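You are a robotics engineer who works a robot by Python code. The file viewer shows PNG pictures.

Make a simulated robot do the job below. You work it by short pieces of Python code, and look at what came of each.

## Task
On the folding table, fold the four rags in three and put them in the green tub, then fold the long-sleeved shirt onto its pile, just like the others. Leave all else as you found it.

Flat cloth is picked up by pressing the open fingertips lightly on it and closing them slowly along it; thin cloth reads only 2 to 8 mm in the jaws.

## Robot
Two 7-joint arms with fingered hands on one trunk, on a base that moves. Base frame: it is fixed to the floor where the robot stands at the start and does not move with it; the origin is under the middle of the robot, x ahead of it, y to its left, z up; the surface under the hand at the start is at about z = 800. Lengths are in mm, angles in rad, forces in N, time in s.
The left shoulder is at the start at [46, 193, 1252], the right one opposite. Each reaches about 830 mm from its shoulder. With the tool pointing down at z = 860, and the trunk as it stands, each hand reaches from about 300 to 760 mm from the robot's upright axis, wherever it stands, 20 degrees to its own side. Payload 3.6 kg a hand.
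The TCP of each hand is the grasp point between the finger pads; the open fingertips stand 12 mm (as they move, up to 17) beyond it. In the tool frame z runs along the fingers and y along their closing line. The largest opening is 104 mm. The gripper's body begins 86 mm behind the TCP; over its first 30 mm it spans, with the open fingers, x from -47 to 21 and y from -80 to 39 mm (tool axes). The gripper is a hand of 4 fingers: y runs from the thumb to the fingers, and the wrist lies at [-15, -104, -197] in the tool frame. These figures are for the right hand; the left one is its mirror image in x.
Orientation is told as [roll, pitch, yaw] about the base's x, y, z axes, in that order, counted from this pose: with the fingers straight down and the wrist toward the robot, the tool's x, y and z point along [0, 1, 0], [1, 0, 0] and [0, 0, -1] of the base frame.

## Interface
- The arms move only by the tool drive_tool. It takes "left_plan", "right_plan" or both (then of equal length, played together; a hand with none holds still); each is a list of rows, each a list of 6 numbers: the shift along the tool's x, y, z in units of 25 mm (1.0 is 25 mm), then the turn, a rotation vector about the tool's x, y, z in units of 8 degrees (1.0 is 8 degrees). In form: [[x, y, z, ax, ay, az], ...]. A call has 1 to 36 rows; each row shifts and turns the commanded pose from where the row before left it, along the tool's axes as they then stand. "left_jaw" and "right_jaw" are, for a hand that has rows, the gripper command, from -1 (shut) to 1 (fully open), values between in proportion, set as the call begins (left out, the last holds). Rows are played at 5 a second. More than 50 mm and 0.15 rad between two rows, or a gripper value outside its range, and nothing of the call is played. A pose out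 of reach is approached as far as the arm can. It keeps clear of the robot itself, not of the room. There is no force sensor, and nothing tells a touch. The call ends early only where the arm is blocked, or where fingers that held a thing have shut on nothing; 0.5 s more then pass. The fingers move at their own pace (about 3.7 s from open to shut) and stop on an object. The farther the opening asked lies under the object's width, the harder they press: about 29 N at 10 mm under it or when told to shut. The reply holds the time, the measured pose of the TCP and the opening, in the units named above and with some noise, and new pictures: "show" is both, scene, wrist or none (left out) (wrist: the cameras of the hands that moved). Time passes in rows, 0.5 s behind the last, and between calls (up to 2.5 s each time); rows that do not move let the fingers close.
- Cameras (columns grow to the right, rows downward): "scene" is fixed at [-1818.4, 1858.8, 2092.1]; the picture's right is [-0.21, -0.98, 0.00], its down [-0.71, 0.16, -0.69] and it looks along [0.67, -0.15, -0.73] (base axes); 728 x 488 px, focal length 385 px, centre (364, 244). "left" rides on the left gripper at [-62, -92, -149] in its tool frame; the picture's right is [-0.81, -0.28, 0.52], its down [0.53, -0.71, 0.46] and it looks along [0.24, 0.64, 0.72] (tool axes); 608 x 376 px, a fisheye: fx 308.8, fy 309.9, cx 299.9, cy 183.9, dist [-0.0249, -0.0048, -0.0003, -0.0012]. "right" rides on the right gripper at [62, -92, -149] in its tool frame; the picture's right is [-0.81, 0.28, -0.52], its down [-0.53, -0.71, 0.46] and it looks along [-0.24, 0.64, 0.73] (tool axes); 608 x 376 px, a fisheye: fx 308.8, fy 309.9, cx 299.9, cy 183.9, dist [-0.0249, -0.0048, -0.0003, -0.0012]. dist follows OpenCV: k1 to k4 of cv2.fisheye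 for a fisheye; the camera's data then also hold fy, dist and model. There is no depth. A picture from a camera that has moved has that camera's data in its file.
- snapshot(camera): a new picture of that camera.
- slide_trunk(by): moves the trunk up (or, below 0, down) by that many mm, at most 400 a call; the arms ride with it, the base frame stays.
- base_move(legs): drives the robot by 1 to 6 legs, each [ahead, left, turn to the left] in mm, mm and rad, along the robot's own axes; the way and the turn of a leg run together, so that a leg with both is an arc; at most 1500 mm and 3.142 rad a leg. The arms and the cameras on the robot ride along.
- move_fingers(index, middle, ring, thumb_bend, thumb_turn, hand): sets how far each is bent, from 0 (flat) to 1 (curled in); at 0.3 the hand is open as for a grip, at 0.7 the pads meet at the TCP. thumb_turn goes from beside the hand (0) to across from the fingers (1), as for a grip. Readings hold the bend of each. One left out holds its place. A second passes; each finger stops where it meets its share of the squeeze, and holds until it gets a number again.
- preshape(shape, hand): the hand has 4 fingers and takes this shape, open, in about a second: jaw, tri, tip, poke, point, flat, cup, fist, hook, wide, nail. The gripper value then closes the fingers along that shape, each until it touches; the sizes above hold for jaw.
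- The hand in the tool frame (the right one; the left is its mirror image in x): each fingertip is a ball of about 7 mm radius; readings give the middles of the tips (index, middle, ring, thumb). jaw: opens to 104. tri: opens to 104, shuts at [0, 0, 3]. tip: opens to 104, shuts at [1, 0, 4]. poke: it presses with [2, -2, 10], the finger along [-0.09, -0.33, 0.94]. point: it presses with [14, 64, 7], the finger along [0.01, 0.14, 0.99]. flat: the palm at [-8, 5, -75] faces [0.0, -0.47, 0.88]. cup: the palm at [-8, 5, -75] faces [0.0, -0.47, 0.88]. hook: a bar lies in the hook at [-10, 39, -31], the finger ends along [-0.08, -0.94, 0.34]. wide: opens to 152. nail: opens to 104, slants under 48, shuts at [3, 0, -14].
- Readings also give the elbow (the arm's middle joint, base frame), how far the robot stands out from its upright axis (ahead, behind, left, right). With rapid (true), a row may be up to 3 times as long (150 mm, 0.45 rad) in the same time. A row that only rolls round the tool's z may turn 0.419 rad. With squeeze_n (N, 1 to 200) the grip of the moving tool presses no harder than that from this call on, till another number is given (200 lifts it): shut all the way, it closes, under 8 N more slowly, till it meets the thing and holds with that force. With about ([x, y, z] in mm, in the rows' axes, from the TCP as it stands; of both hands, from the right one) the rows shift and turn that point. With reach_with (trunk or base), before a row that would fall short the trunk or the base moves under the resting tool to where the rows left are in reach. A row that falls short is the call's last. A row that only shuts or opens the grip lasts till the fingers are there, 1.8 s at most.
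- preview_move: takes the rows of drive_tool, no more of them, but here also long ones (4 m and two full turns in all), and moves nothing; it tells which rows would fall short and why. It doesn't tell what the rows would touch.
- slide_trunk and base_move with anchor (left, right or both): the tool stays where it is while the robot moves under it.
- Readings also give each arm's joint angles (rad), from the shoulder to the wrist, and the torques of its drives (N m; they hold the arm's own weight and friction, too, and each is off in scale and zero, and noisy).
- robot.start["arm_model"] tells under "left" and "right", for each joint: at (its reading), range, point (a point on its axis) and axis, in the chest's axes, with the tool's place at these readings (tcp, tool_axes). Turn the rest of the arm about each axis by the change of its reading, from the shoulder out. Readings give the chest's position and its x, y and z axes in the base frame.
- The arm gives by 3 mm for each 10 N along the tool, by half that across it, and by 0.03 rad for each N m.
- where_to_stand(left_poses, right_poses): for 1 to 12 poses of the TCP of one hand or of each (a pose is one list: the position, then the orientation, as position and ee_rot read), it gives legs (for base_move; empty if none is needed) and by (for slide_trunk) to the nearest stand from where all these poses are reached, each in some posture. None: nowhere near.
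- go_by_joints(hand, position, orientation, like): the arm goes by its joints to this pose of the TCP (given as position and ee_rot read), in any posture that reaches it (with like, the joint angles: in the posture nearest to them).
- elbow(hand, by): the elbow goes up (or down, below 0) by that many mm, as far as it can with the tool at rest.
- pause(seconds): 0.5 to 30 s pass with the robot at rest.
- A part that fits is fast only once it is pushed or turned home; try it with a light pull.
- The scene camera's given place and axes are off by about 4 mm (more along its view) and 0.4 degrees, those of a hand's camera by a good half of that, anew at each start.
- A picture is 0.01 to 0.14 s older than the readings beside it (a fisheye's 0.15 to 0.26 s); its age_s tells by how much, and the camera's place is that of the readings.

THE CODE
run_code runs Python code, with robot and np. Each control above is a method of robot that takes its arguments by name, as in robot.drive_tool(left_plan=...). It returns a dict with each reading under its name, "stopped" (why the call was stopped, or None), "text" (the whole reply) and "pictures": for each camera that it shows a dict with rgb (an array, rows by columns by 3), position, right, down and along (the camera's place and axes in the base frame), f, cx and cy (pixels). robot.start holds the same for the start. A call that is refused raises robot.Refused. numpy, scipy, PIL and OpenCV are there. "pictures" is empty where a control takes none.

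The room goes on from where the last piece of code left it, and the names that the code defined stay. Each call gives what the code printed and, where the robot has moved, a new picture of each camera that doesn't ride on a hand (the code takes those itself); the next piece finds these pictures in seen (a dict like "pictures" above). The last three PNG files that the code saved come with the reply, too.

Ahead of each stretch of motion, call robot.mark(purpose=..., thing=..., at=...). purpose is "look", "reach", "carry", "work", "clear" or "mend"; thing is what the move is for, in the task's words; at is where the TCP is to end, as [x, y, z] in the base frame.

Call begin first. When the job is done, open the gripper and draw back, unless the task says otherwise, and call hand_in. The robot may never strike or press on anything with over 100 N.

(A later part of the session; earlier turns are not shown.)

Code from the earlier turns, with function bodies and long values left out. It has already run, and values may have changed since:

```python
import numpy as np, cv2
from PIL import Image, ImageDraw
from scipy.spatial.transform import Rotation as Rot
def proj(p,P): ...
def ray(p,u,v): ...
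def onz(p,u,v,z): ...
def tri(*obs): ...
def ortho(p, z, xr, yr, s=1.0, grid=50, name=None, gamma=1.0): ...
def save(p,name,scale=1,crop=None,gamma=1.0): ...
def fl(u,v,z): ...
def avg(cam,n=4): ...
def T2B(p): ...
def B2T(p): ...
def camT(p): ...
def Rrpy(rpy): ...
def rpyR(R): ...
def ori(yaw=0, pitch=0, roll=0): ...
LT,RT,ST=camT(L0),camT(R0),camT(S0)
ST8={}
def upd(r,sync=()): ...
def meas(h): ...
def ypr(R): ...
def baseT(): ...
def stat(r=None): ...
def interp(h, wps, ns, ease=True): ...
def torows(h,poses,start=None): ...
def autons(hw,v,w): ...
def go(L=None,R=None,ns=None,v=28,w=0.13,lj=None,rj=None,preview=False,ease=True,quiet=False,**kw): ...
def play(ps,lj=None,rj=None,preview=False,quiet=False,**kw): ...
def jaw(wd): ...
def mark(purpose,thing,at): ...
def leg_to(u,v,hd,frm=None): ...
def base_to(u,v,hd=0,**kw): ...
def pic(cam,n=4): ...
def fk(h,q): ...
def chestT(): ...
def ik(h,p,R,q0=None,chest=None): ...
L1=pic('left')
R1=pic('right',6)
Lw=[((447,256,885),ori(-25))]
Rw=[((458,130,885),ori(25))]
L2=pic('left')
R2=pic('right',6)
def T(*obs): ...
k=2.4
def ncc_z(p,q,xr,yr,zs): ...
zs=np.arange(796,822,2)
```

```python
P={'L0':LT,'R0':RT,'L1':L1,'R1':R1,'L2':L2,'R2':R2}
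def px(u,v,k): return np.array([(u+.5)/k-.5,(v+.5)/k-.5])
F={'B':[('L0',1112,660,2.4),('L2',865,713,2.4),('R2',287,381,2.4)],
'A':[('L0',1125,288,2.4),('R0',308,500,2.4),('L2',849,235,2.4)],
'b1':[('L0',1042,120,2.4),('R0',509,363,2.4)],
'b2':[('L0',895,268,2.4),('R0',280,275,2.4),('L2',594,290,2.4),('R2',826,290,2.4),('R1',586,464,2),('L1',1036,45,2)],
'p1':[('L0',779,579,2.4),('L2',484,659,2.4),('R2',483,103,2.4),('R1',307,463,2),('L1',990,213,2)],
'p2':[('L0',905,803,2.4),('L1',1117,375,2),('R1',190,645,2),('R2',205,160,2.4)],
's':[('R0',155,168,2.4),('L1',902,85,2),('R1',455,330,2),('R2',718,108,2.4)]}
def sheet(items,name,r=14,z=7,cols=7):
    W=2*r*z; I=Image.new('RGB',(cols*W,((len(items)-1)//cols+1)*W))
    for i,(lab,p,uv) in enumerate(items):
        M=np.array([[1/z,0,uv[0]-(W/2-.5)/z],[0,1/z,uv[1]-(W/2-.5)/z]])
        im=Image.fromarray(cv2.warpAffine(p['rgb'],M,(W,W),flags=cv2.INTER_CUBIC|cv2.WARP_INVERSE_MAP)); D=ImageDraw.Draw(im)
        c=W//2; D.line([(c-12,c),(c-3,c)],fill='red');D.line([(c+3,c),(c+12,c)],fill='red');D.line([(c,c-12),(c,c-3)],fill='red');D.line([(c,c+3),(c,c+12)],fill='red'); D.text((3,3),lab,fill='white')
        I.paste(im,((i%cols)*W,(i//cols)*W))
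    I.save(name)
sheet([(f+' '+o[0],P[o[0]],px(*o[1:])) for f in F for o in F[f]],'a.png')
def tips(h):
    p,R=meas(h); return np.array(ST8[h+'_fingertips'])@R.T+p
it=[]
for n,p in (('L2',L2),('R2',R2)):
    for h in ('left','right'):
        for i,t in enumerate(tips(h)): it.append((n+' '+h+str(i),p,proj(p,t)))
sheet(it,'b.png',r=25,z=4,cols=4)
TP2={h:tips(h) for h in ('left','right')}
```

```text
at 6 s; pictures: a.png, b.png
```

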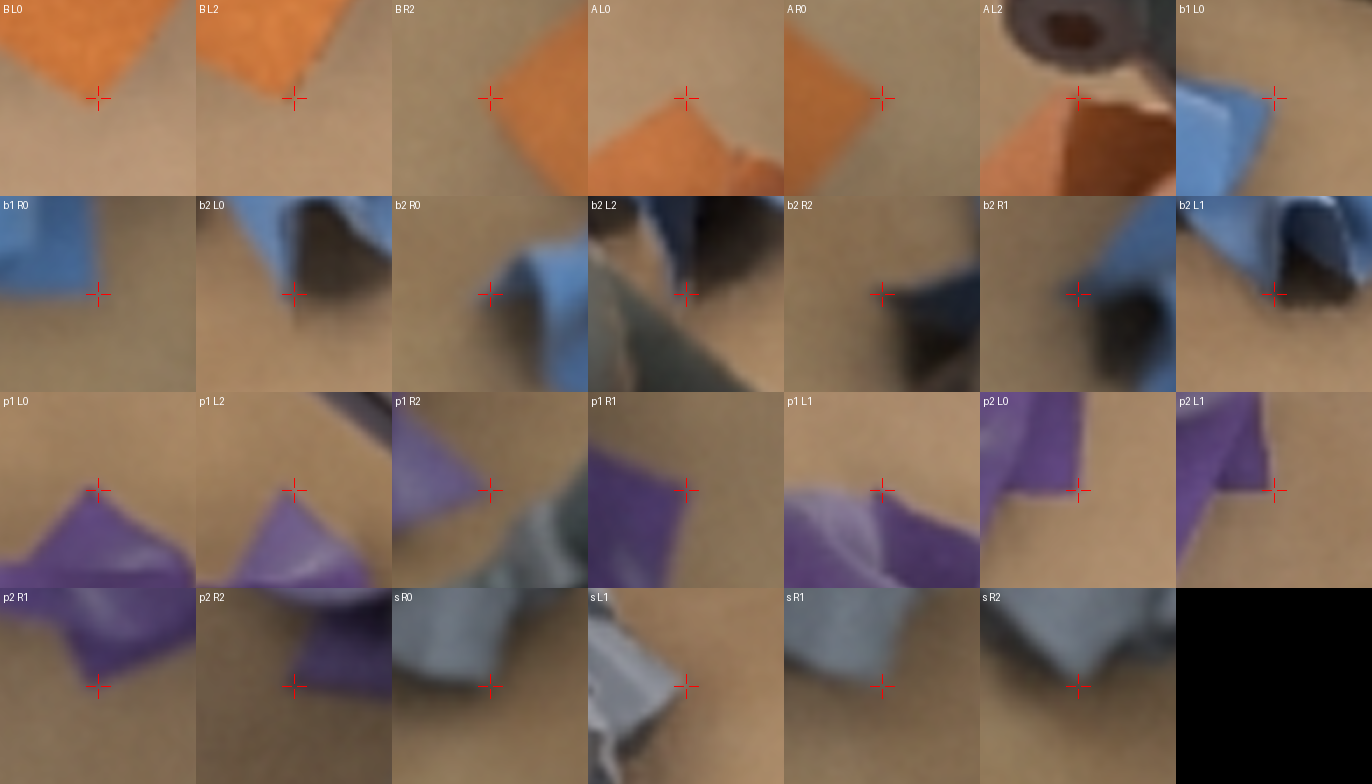

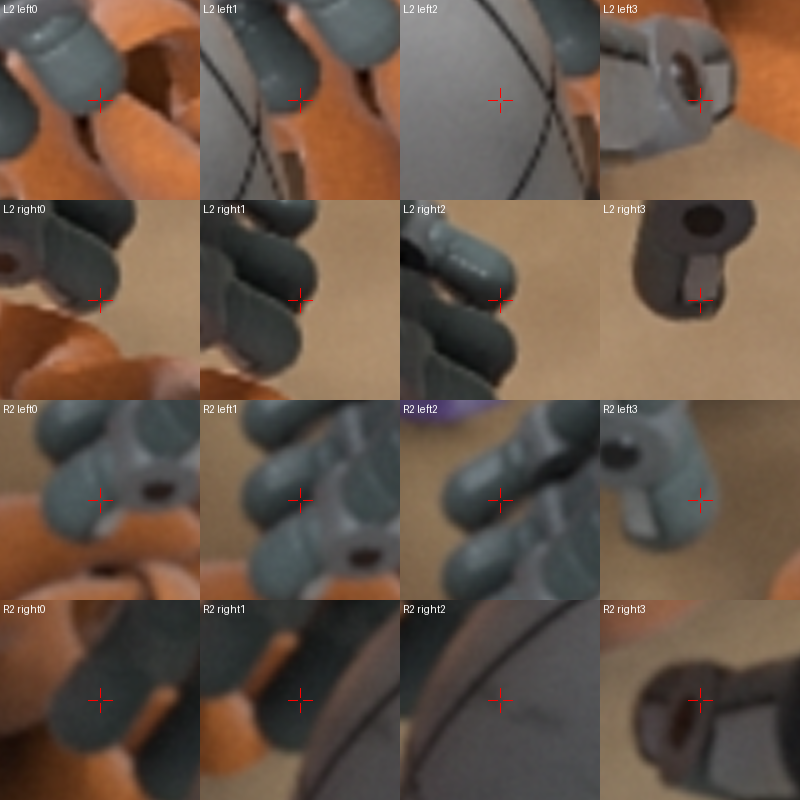

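```python
from scipy.optimize import least_squares
adj={('B','L0'):(0,10),('B','L2'):(-3,6),('B','R2'):(0,2),('A','L0'):(-2,0),('A','R0'):(-2,0),('A','L2'):(-4,-4),('b1','L0'):(4,-4),('b1','R0'):(2,3),
('b2','L0'):(-3,14),('b2','R0'):(-16,0),('b2','L2'):(-6,2),('b2','R2'):(-12,-2),('b2','R1'):(-16,-2),('b2','L1'):(0,6),
('p1','L0'):(-6,-8),('p1','L2'):(-8,-5),('p1','R2'):(-4,0),('p1','R1'):(4,-3),('p1','L1'):(0,-2),('p2','L0'):(0,4),('p2','L1'):(-3,2),('p2','R1'):(-6,2),('p2','R2'):(-6,2),
('s','R0'):(3,2),('s','L1'):(0,-2),('s','R1'):(0,2),('s','R2'):(0,0)}
OBS=[(f,o[0],px(*o[1:])+np.array(adj[(f,o[0])])/7) for f in F for o in F[f]]
toff={('L2','left',0):(-17,-20),('L2','left',1):(-17,-22),('L2','right',0):(-14,-22),('L2','right',1):(-15,-20),('L2','right',2):(-13,-20),('L2','right',3):(-22,-20),
('R2','left',0):(-20,8),('R2','left',1):(-22,-3),('R2','left',2):(-24,0),('R2','left',3):(-20,13),('R2','right',0):(-14,16),('R2','right',1):(-10,15)}
TOBS=[(n,TP2[h][i],proj(P[n],TP2[h][i])+np.array(o)/4) for (n,h,i),o in toff.items()]
EDGE=[('L0',803,750,2),('L0',1075,505,2),('L0',1210,300,2),('R0',2,597,2),('R0',175,682,2),('R0',370,748,2),('L1',665,750,2),('L1',1213,400,2),('R1',2,597,2),('R1',197,750,2)]
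def corr(p,c):
    M=np.array([p['right'],p['down'],p['along']]).T; q=dict(p); q['position']=p['position']+M@c[:3]
    N=M@Rot.from_rotvec(np.radians(c[3:6])).as_matrix(); q['right'],q['down'],q['along']=N.T; return q
names=list(F); X0=np.array([tri(*[(P[n],*uv) for g,n,uv in OBS if g==f])[0] for f in names])
def res(x):
    c={'L':x[:6],'R':x[6:12]}; X=x[12:].reshape(-1,3); Q={n:corr(p,c[n[0]]) for n,p in P.items()}
    r=[(proj(Q[n],X[names.index(f)])-uv)/0.8 for f,n,uv in OBS]+[(proj(Q[n],t)-uv)/1.5 for n,t,uv in TOBS]
    return np.r_[np.concatenate(r),x[:3]/2.5,x[3:6]/.3,x[6:9]/2.5,x[9:12]/.3]
s=least_squares(res,np.r_[np.zeros(12),X0.ravel()],loss='soft_l1')
print(s.x[:12].round(2)); print(dict(zip(names,s.x[12:].reshape(-1,3).round(1)))); print(res(s.x).round(1))
CAL={'left':s.x[:6],'right':s.x[6:12]}
Q={n:corr(p,CAL['left' if n[0]=='L' else 'right']) for n,p in P.items()}
for z in (800,808): print([onz(Q[n],*px(u,v,k),z)[:2].round(1).tolist() for n,u,v,k in EDGE])
```

```text
[ 2.68  2.73 -0.58 -0.27 -0.07  0.07  1.55 -2.88  3.03 -0.38  0.22  0.14]
{'B': array([426.8, 270.3, 800.5]), 'A': array([574.3, 110.7, 800.8]), 'b1': array([721.4,  23.1, 804. ]), 'b2': array([704.3, 198.9, 806.9]), 'p1': array([590. , 379.7, 801.7]), 'p2': array([437.6, 390.4, 800.5]), 's': array([748.7, 339.5, 807.9])}
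[-0.7 -0.   0.2 -0.6 -0.7  0.   0.1  0.5  0.3  0.4 -0.7 -0.2  0.4  0.2
  0.1 -0.4 -1.1  0.2 -0.2  1.3  0.2 -0.   1.   0.2 -1.   0.1 -0.1 -1.2
 -0.3  0.4 -0.   0.7  1.1  0.1  0.5  0.2  0.1  0.1  0.  -0.1  0.3  0.5
  0.2 -0.1  0.2 -0.2 -0.3 -0.6  0.4 -0.3 -0.  -0.3 -0.4  0.7  0.3 -0.5
  0.4 -0.1 -0.1  0.3  0.1  0.1 -0.2  0.2  1.1 -0.3 -0.1 -0.4  0.3  1.2
  0.6  0.4 -0.7 -0.9 -0.1 -0.8 -0.5 -0.6  1.1  1.1 -0.2 -0.9 -0.2  0.2
  0.6 -1.2  1.2 -1.3  0.7  0.5]
[[378.4, 393.0], [380.4, 186.2], [383.2, 5.9], [379.9, 243.2], [384.8, 109.2], [383.6, -21.0], [378.5, 745.7], [380.8, 338.9], [378.9, 518.2], [378.5, 358.6]]
[[378.1, 391.0], [380.0, 188.8], [382.8, 12.4], [380.5, 239.6], [385.3, 108.3], [384.2, -19.4], [377.9, 741.9], [380.2, 344.1], [380.2, 514.8], [379.8, 358.3]]
at 6 s; pictures: none, as the robot has not moved
```

```python
_pic=pic
def pic(cam,n=None):
    p=_pic(cam,n or (6 if cam=='right' else 3))
    return corr(p,CAL[cam]) if cam in CAL else p
LT,RT,L1,R1,L2,R2=[Q[n] for n in ('L0','R0','L1','R1','L2','R2')]
def T(*obs): return tri(*[(p,*px(u,v,k)) for p,u,v,k in obs])
print('C',T((L2,1052,325,k),(R2,590,703,k),(RT,220,702,k)))
print('curl',T((L2,1093,400,k),(R2,470,675,k)))
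print('flap end',T((L2,900,549,k),(R2,383,440,k)),T((L2,905,595,k),(R2,360,432,k)))
for z in (870,880,890):
    print(z,[onz(LT,u/k,v/k,z)[:2].round() for u,v in [(1145,0),(1300,85),(1459,185)]],[onz(RT,u/k,v/k,z)[:2].round() for u,v in [(655,303),(590,550),(540,870),(915,895),(918,700)]])
print('back corner',onz(RT,863/k,196/k,799).round(),onz(RT,866/k,290/k,799).round())
a=ortho(L2,803,(390,520),(90,300),5,grid=20); b=ortho(R2,803,(390,520),(90,300),5,grid=20)
def vstack(ims,name):
    I=Image.new('RGB',(max(i.width for i in ims),sum(i.height for i in ims))); y=0
    for i in ims: I.paste(i,(0,y)); y+=i.height
    I.save(name)
def hstack(ims,name):
    I=Image.new('RGB',(sum(i.width for i in ims),max(i.height for i in ims))); y=0
    for i in ims: I.paste(i,(y,0)); y+=i.width
    I.save(name)
vstack([a,b],'a.png')
```

```text
C (array([448.4, 119.9, 809.7]), [3.7, 1.1, 2.7])
curl (array([414.8, 150. , 829.4]), [0.1, 0.1])
flap end (array([435.5, 221.7, 834.1]), [1.8, 1.8]) (array([433.2, 231.6, 821.2]), [0.3, 0.3])
870 [array([678., -76.]), array([538., -53.]), array([419., -49.])] [array([767., -48.]), array([579., -43.]), array([411., -49.]), array([ 419., -286.]), array([ 550., -282.])]
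880 [array([667., -63.]), array([532., -41.]), array([417., -37.])] [array([757., -45.]), array([574., -40.]), array([411., -46.]), array([ 419., -275.]), array([ 546., -272.])]
890 [array([657., -50.]), array([526., -29.]), array([416., -25.])] [array([746., -42.]), array([569., -37.]), array([411., -42.]), array([ 418., -265.]), array([ 542., -261.])]
back corner [1193. -303.  799.] [1011. -299.  799.]
at 6 s; pictures: a.png
```

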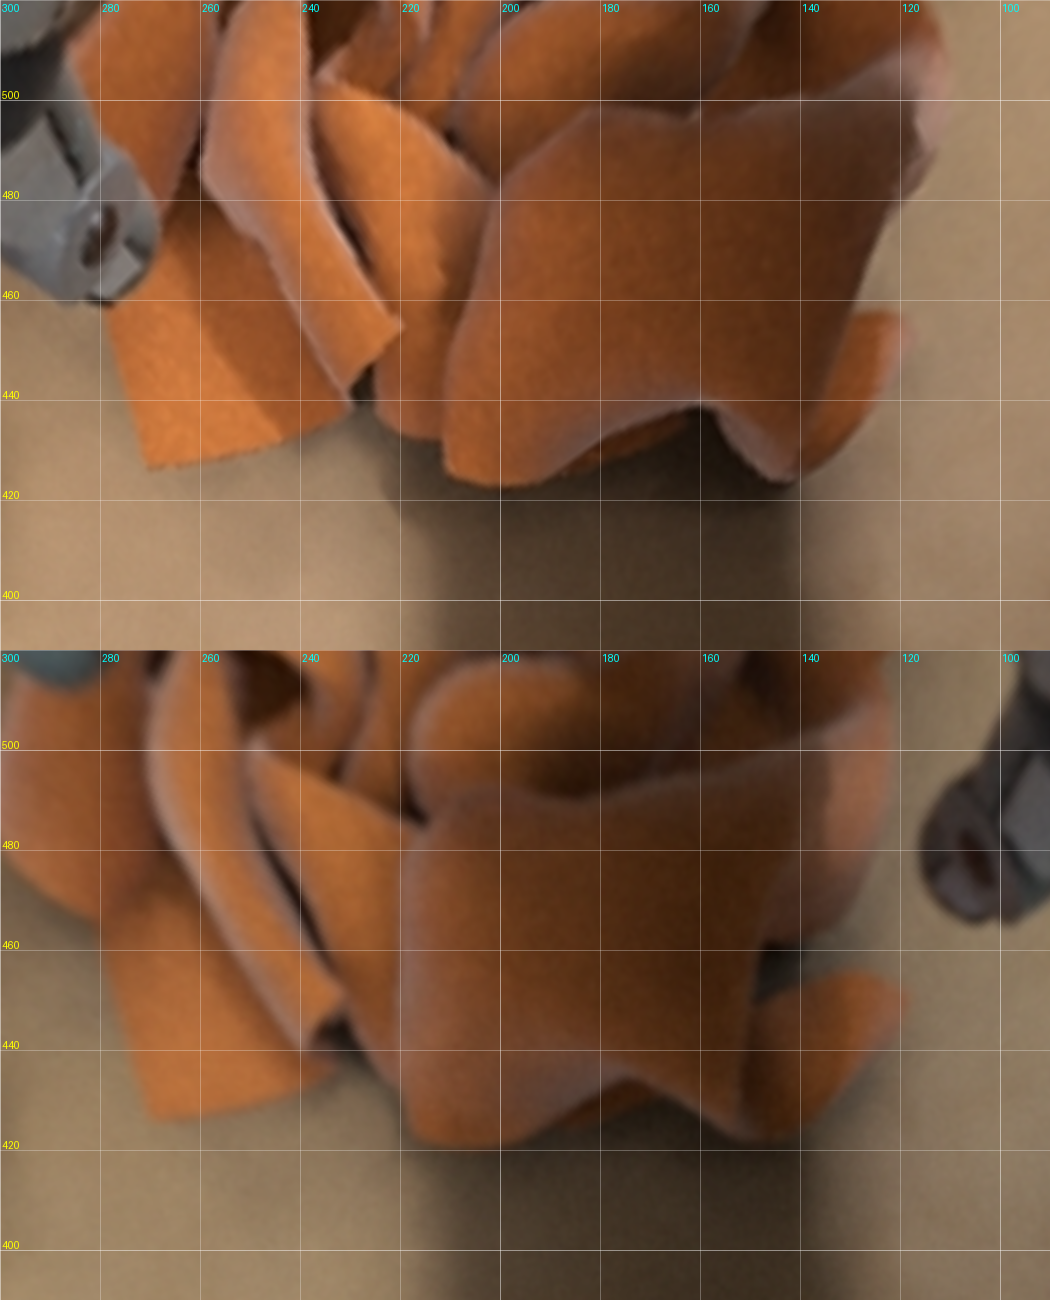

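```python
print(ST8['left_joint torques'],ST8['right_joint torques'])
mark('reach','orange rag',(440,264,809))
r=go([((437,265,826),ori(-15,3)),((440,264,809),)],[((439,124,826),ori(15,3)),((442,126,809),)],ns=[4,3],lj=jaw(19),rj=jaw(24))
print(ST8['left_joint torques'],ST8['right_joint torques'])
print(tips('left').round(1),tips('right').round(1))
def look(g=.8,k=2.4):
    global Lp,Rp
    Lp=pic('left'); Rp=pic('right'); save(Lp,'l.png',k); save(Rp,'r.png',k,gamma=g)
look()
```

```text
[8.06, 0.83, 2.21, 6.1, -0.13, 0.57, 0.12] [9.09, 4.47, 5.45, 2.68, -0.42, 0.61, -0.04]
left [439.9 263.5 812.3] ypr [-15.    3.1  -0.3] err [-0.1 -0.5  3.3] w 20.5 elbow [113. 488. 953.] q [ 0.3   0.35 -0.6   2.09 -0.02 -1.21  0.46]
right [441.6 126.6 813.3] ypr [15.1  2.8  0.1] err [-0.4  0.6  4.3] w 25.1 elbow [ 214. -179. 1028.] q [ 0.74  0.74 -1.16  2.11  0.07 -1.18  1.05]
t 7.8 base [5.54390e+01 2.05728e+02 9.00000e-03] chest [  82.  203. 1259.]
[4.38, 0.91, 1.47, 2.57, -0.24, -0.05, 0.01] [5.35, 3.69, 2.47, 0.58, 0.13, -0.02, -0.13]
[[454.7 253.4 809.4]
 [458.2 269.5 809.7]
 [463.6 284.9 812.5]
 [422.7 268.1 808.2]] [[458.4 137.4 810.8]
 [463.3 120.6 808.9]
 [467.9 105.3 814. ]
 [422.  120.7 808.9]]
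at 8 s; pictures: scene, l.png, r.png
```

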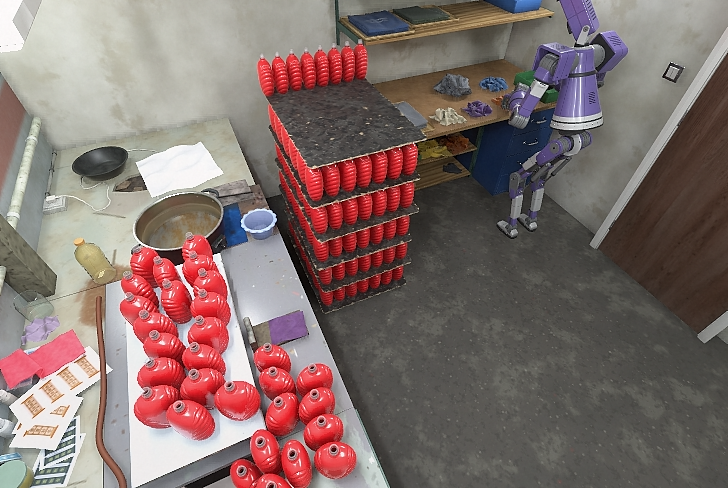

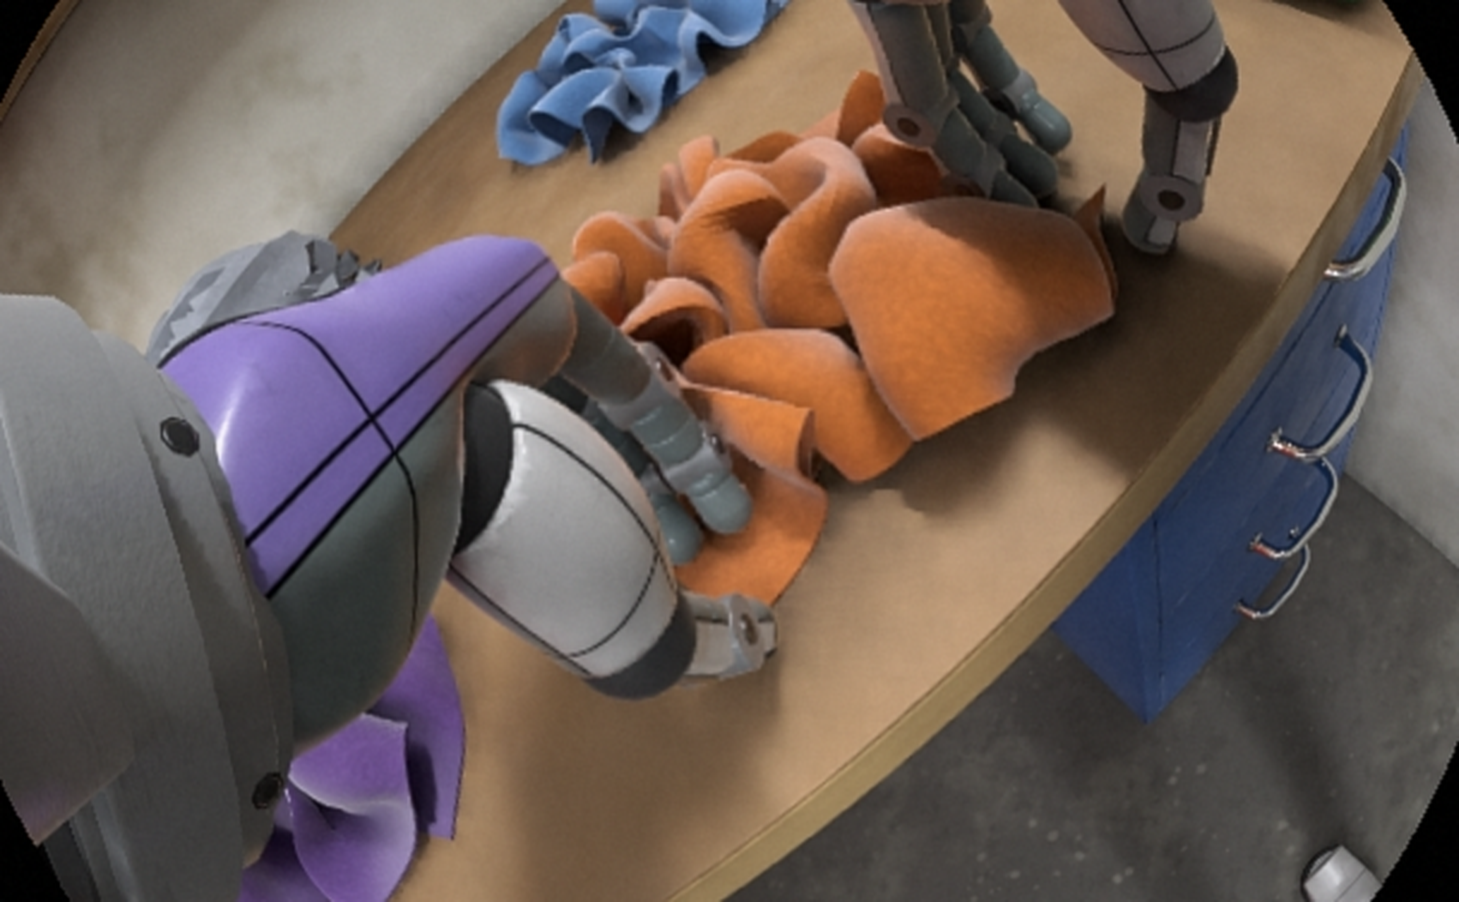

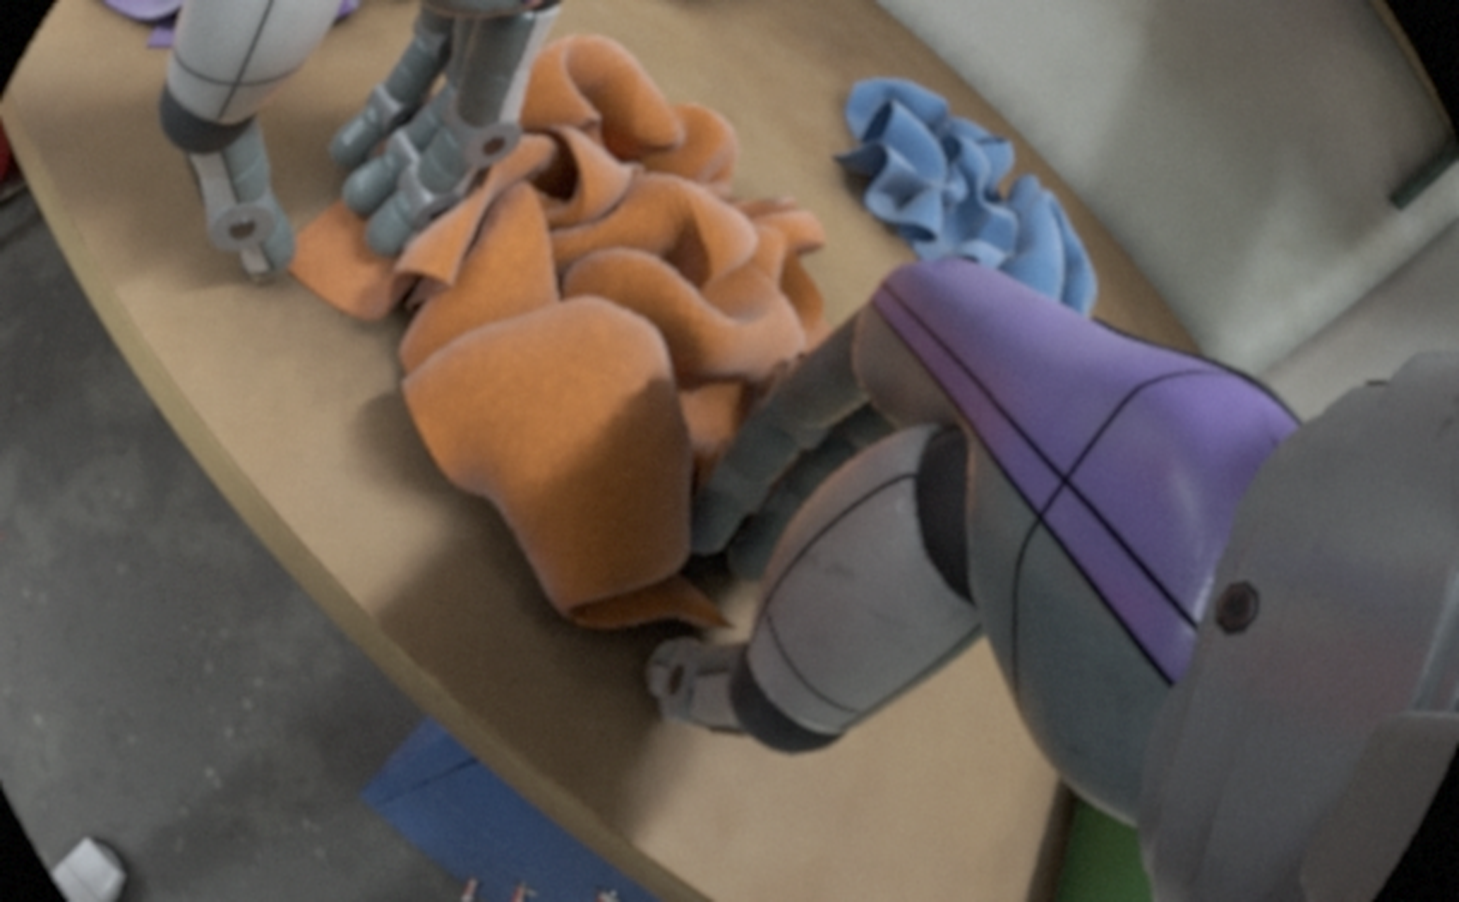

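```python
print(T((Lp,1105,183,k),(Rp,728,626,k)))
mark('reach','orange rag',(440,264,811))
r=go([((440,264,811.3),),((440,264,811.3),)],[((438,131,812),),((438,131,812),)],ns=[1,6],lj=-1,rj=-1)
print(ST8['left_fingertips'],ST8['right_fingertips'])
look()
```

```text
(array([438.9, 117.1, 813.9]), [0.3, 0.3])
left [440.5 264.  811.8] ypr [-15.    3.1  -0.2] err [ 0.5 -0.   0.5] w 0.0 elbow [113. 488. 953.] q [ 0.3   0.35 -0.6   2.09 -0.02 -1.21  0.46]
right [438.  130.9 812.5] ypr [15.1  2.9  0.1] err [-0.  -0.1  0.5] w 0.0 elbow [ 212. -177. 1025.] q [ 0.73  0.73 -1.16  2.12  0.05 -1.19  1.06]
t 9.7 base [5.55570e+01 2.05807e+02 9.00000e-03] chest [  83.  203. 1258.]
[[-6.9, 1.3, 3.5], [10.2, -0.8, 3.5], [27.5, -0.1, 0.7], [1.1, -1.6, 3.1]] [[5.8, -4.6, 1.8], [-13.4, 3.5, 3.1], [-27.2, -1.5, 1.1], [-2.6, 5.8, -0.5]]
at 10 s; pictures: scene, l.png, r.png
```

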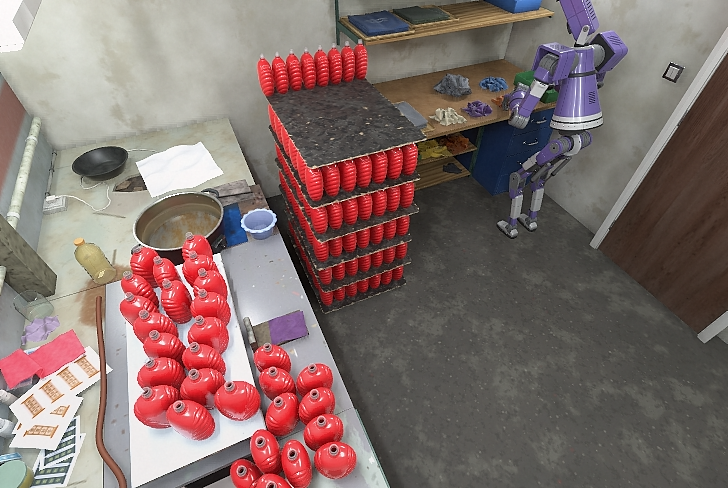

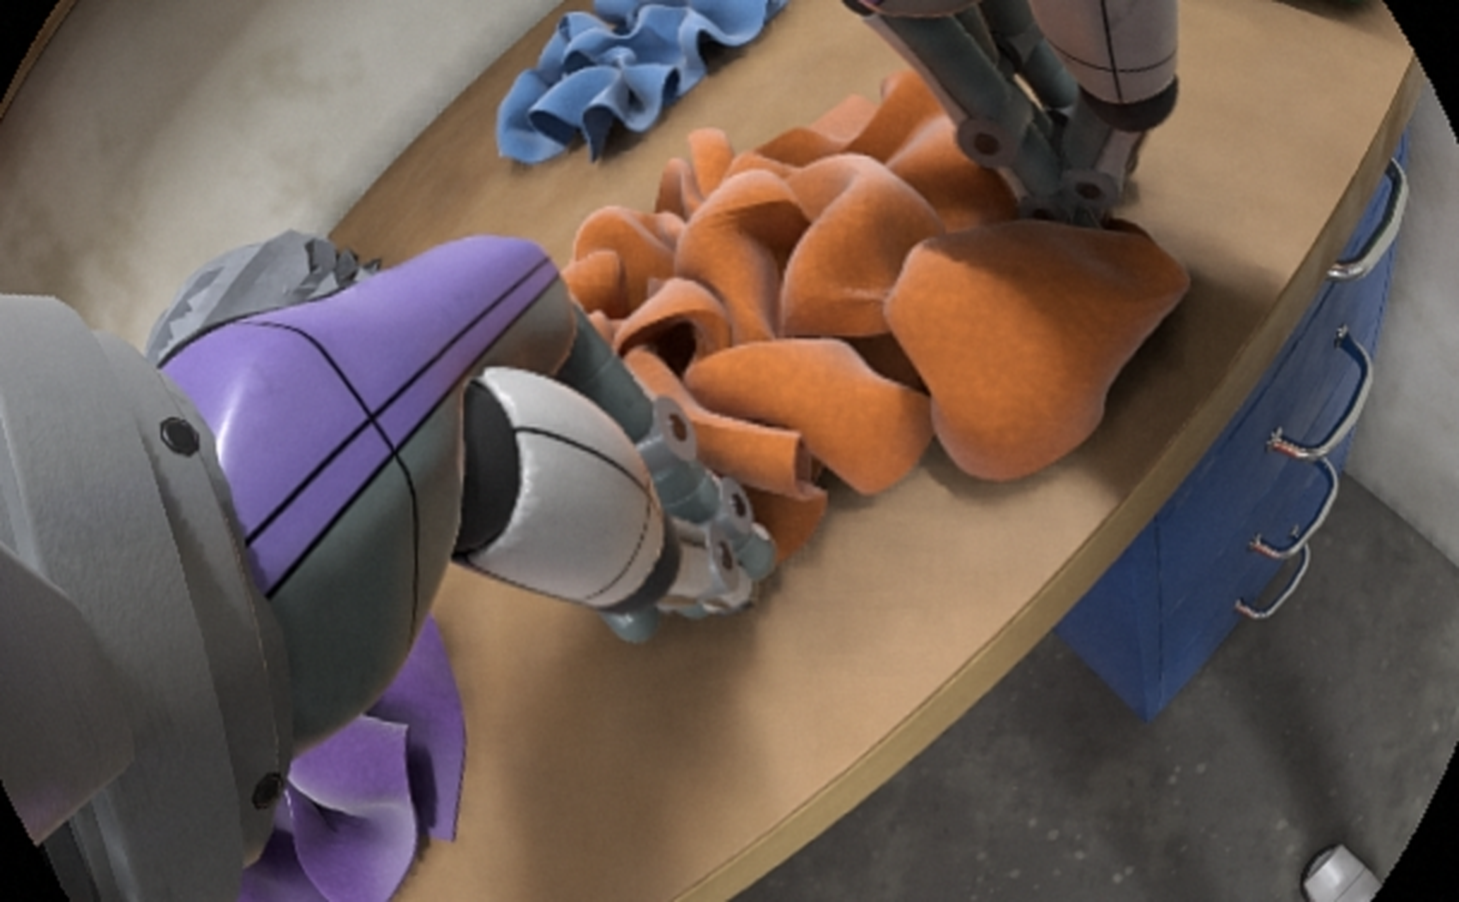

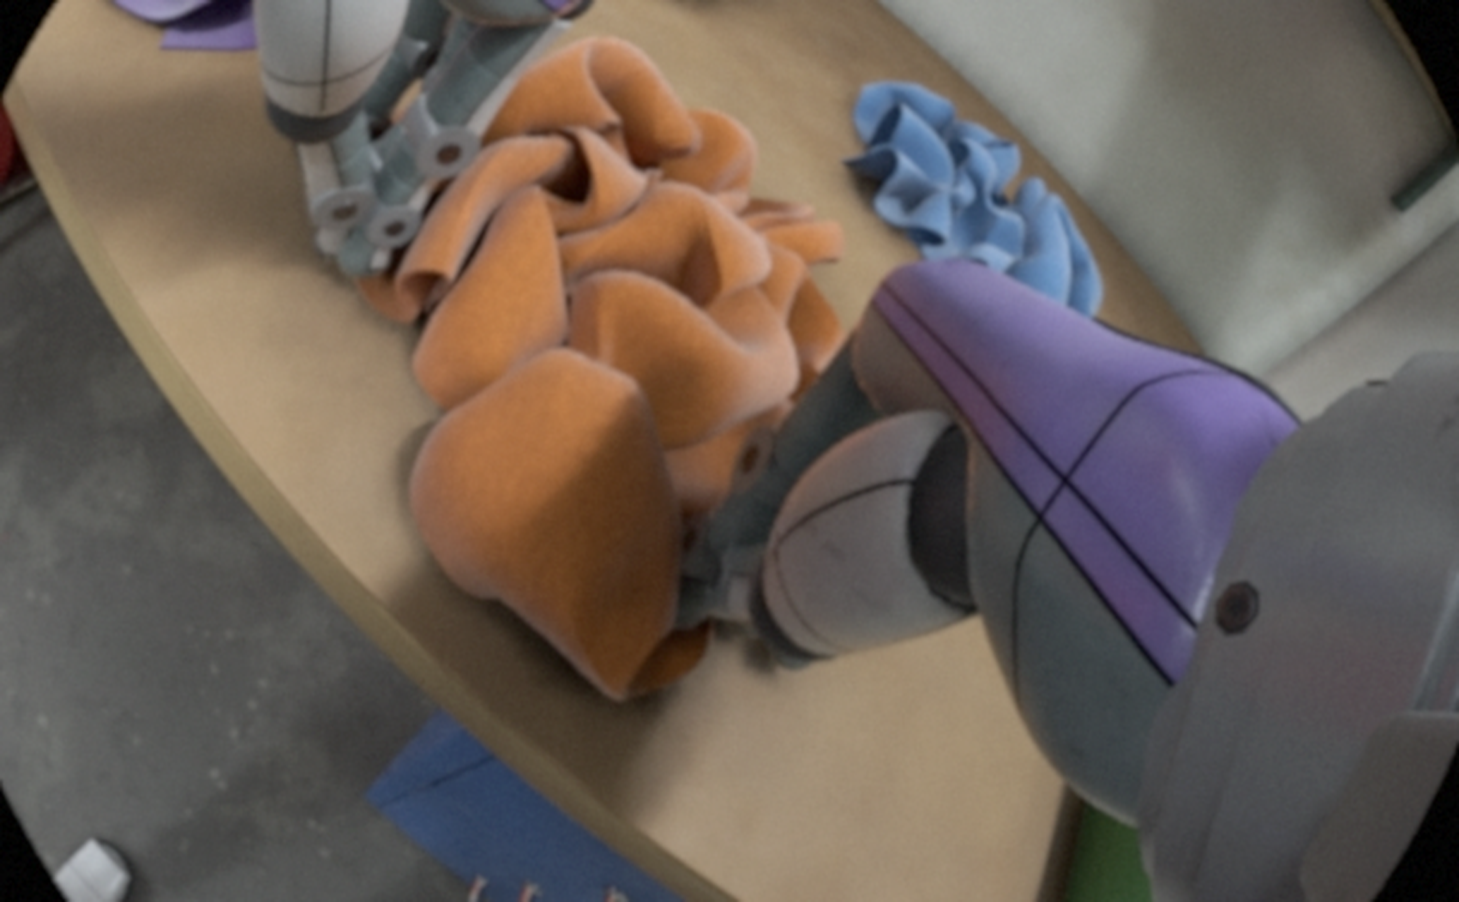

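```python
mark('work','orange rag',(445,275,880))
r=go([((445,280,880),)],[((445,120,880),)],ns=[5])
print(ST8['left_fingertips'],ST8['right_fingertips'])
look()
```

```text
left [445.2 279.8 879.9] ypr [-15.    3.1  -0.2] err [ 0.2 -0.2 -0.1] w 0.0 elbow [135. 497. 958.] q [ 0.37  0.38 -0.54  2.27  0.09 -1.43  0.43]
right [445.  120.1 879.5] ypr [15.1  2.9 -0. ] err [ 0.   0.1 -0.5] w 0.0 elbow [ 230. -192. 1048.] q [ 0.83  0.79 -1.09  2.28  0.21 -1.34  1.02]
t 11.4 base [5.54590e+01 2.05826e+02 9.00000e-03] chest [  84.  203. 1259.]
[[-5.9, 5.0, 5.1], [10.4, 2.8, 3.1], [27.2, 3.9, 1.6], [0.9, -2.5, 2.9]] [[5.8, -4.6, 1.8], [-12.0, 5.7, 5.1], [-27.2, -1.5, 1.1], [-2.6, 5.8, -0.5]]
at 12 s; pictures: scene, l.png, r.png
```

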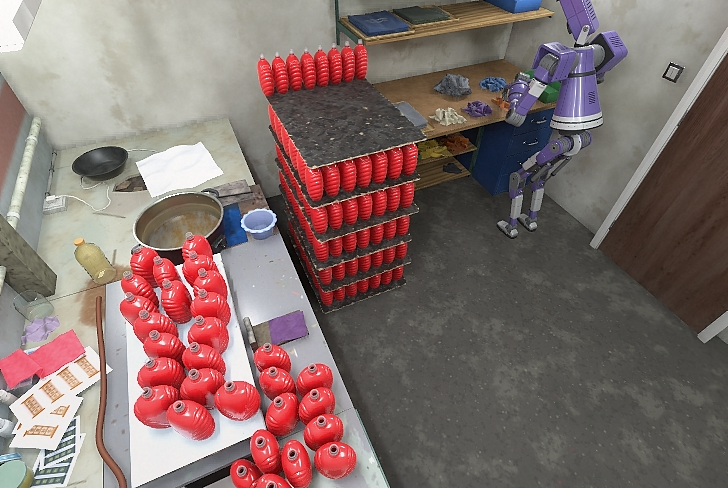

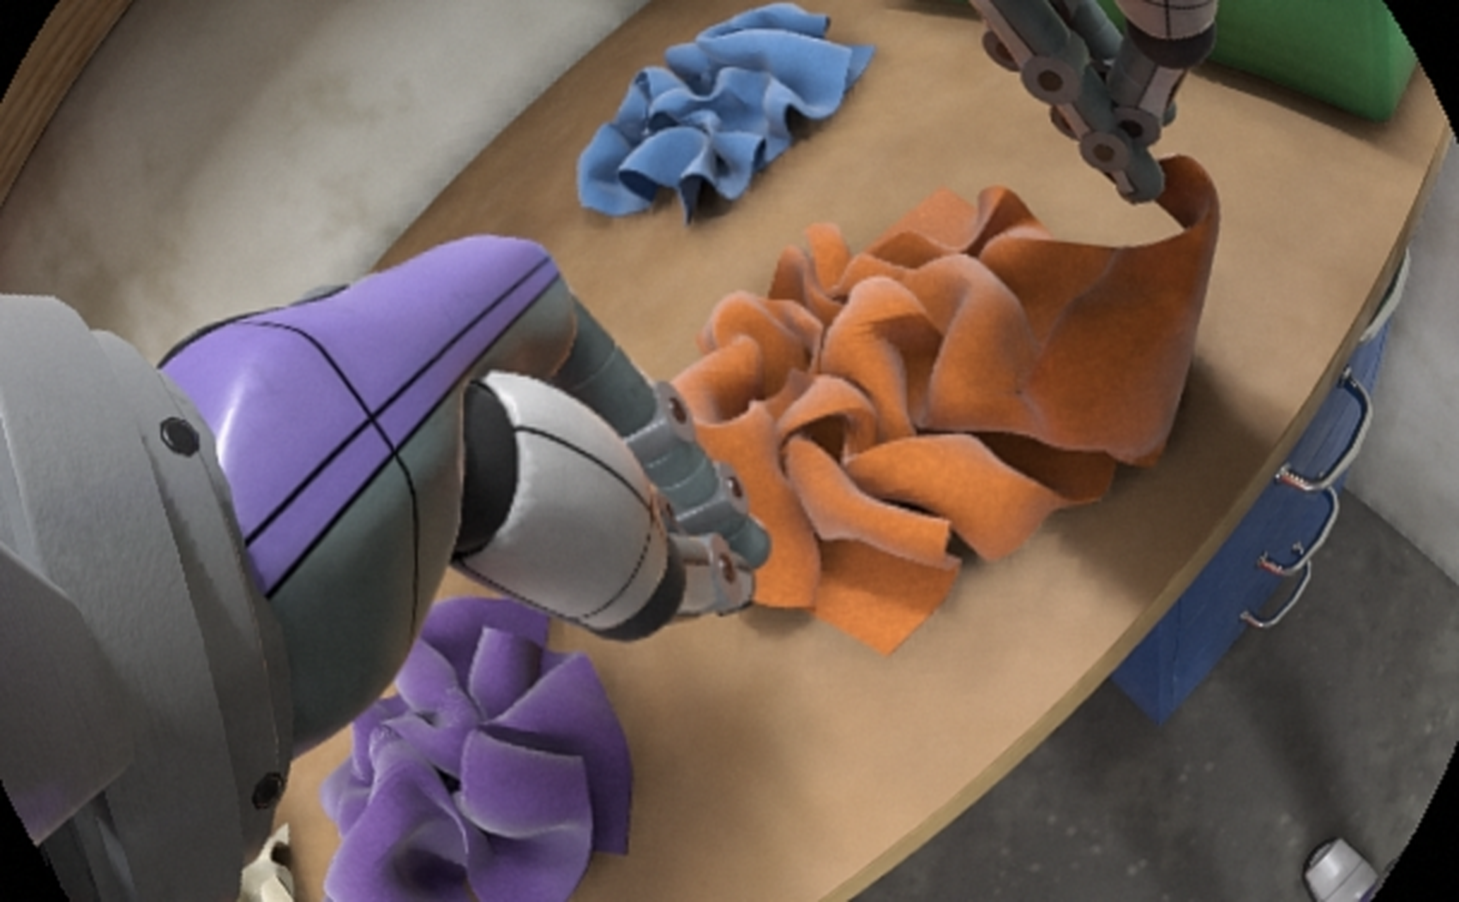

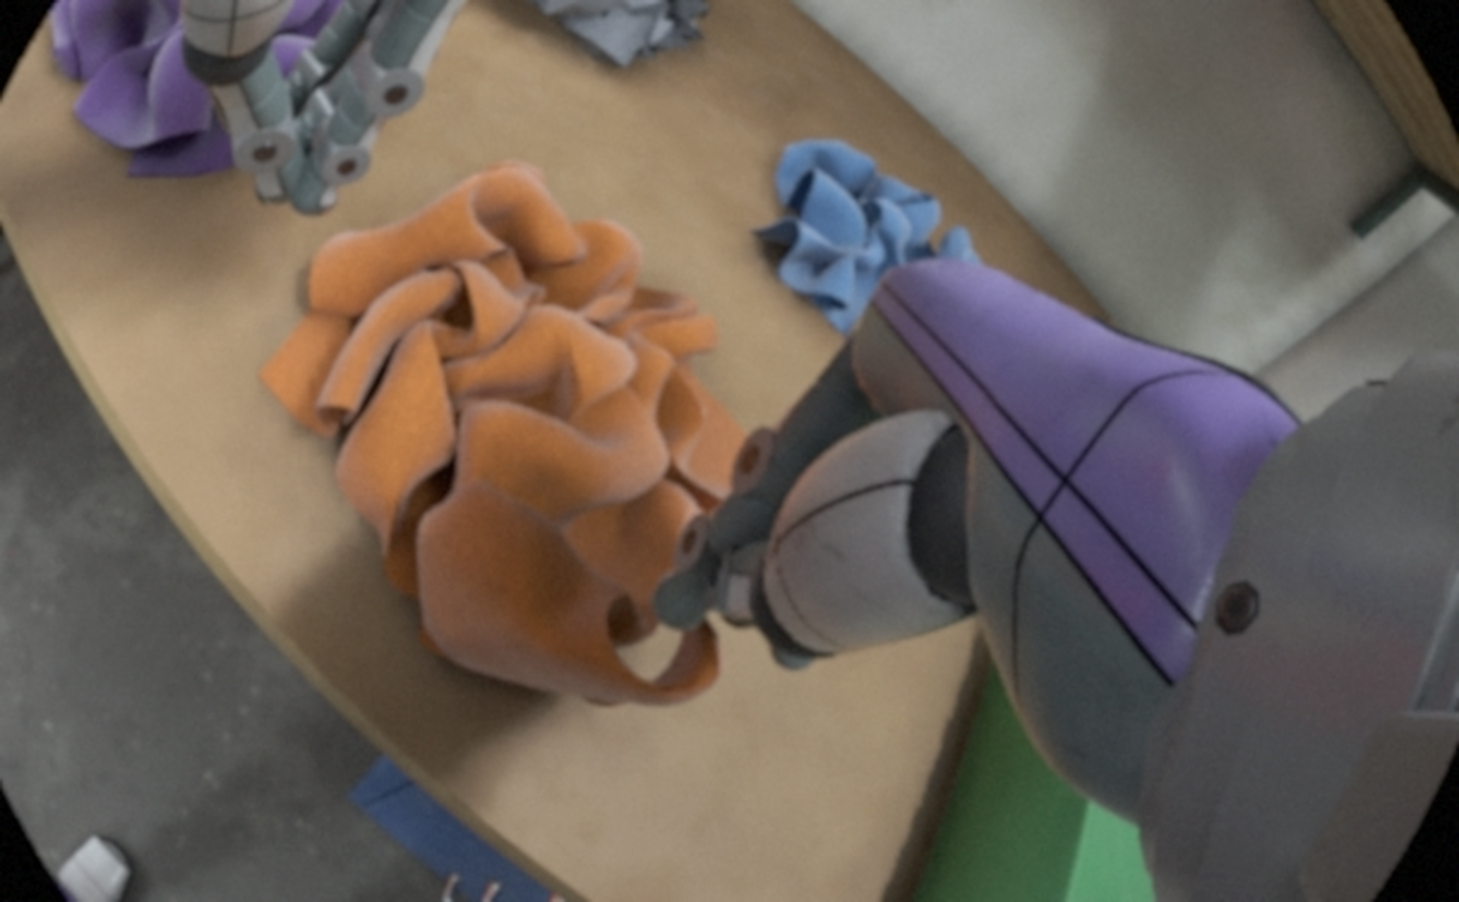

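```python
print(T((Lp,888,656,k),(Rp,260,374,k)),T((Lp,815,607,k),(Rp,303,316,k)))
a=ortho(Lp,802,(400,520),(200,320),6,grid=20); b=ortho(Rp,802,(400,520),(200,320),6,grid=20)
hstack([a,b],'a.png')
```

```text
(array([433.9, 269.9, 802. ]), [0.7, 0.7]) (array([460.4, 277.2, 809.4]), [1.1, 1.1])
at 12 s; pictures: a.png
```

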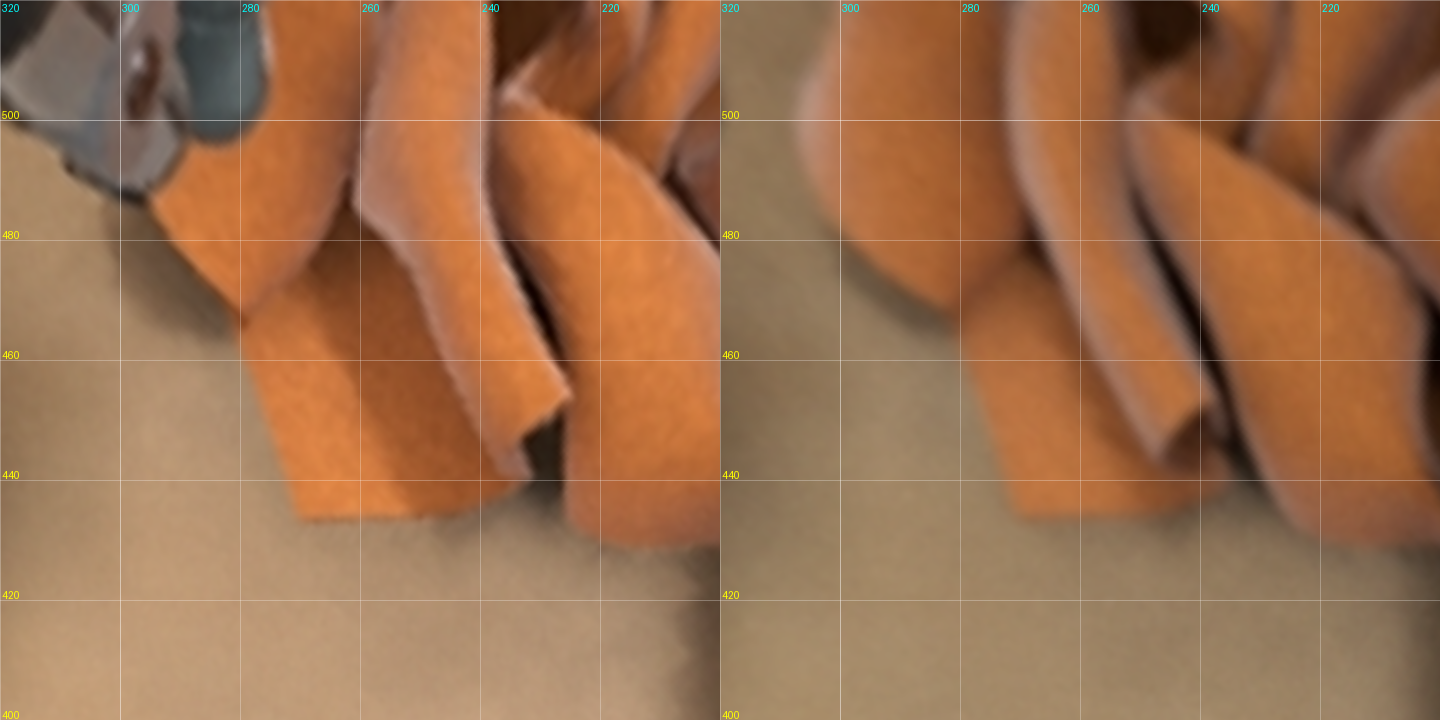

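```python
mark('mend','orange rag',(457,263,810))
r=go([((453,264,830),ori(5,2)),((457,263,810.5),)],[((445,108,895),),((445,108,895),)],ns=[4,3],lj=jaw(23))
print(tips('left').round(1))
La,Ra=pic('left'),pic('right')
r=go([((457,263,810.5),)],ns=[5],lj=jaw(6),squeeze_n=6)
print(tips('left').round(1))
look()
def zoom(p,X,r=60,z=5,g=1.0):
    uv=proj(p,X); W=int(2*r*z); M=np.array([[1/z,0,uv[0]-(W/2-.5)/z],[0,1/z,uv[1]-(W/2-.5)/z]])
    a=cv2.warpAffine(p['rgb'],M,(W,W),flags=cv2.INTER_CUBIC|cv2.WARP_INVERSE_MAP)
    return Image.fromarray((255*(a/255.)**g).astype(np.uint8))
X=(457,263,810)
hstack([zoom(La,X),zoom(Ra,X,g=.8)],'l.png'); hstack([zoom(Lp,X),zoom(Rp,X,g=.8)],'r.png')
```

```text
left [457.4 263.4 812.6] ypr [5.2 2.3 0. ] err [0.4 0.4 2.1] w 24.6 elbow [129. 452. 944.] q [ 0.36  0.24 -0.66  2.02 -0.28 -1.39  0.78]
right [444.2 108.  895.5] ypr [15.1  2.9 -0. ] err [-0.8  0.   0.5] w 0.0 elbow [ 230. -203. 1059.] q [ 0.84  0.84 -1.06  2.33  0.26 -1.35  1.01]
t 13.3 base [5.54590e+01 2.05826e+02 9.00000e-03] chest [  83.  203. 1258.]
[[475.7 259.1 809.2]
 [474.9 276.2 809.5]
 [473.6 292.3 813.5]
 [437.7 261.1 809.4]]
left [457.9 262.9 812.1] ypr [ 5.1  2.3 -0.1] err [ 0.9 -0.1  1.6] w 4.1 elbow [129. 452. 944.] q [ 0.36  0.24 -0.66  2.02 -0.28 -1.39  0.78]
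right [445.1 107.6 895.1] ypr [15.1  2.9 -0. ] err [ 0.1 -0.4  0.1] w 0.0 elbow [ 230. -203. 1059.] q [ 0.84  0.84 -1.06  2.33  0.26 -1.35  1.01]
t 15.6 base [5.54590e+01 2.05826e+02 9.00000e-03] chest [  84.  203. 1258.]
[[467.6 258.  809. ]
 [463.3 274.4 808.3]
 [459.1 290.7 811.6]
 [449.6 261.3 809.4]]
at 16 s; pictures: scene, l.png, r.png
```

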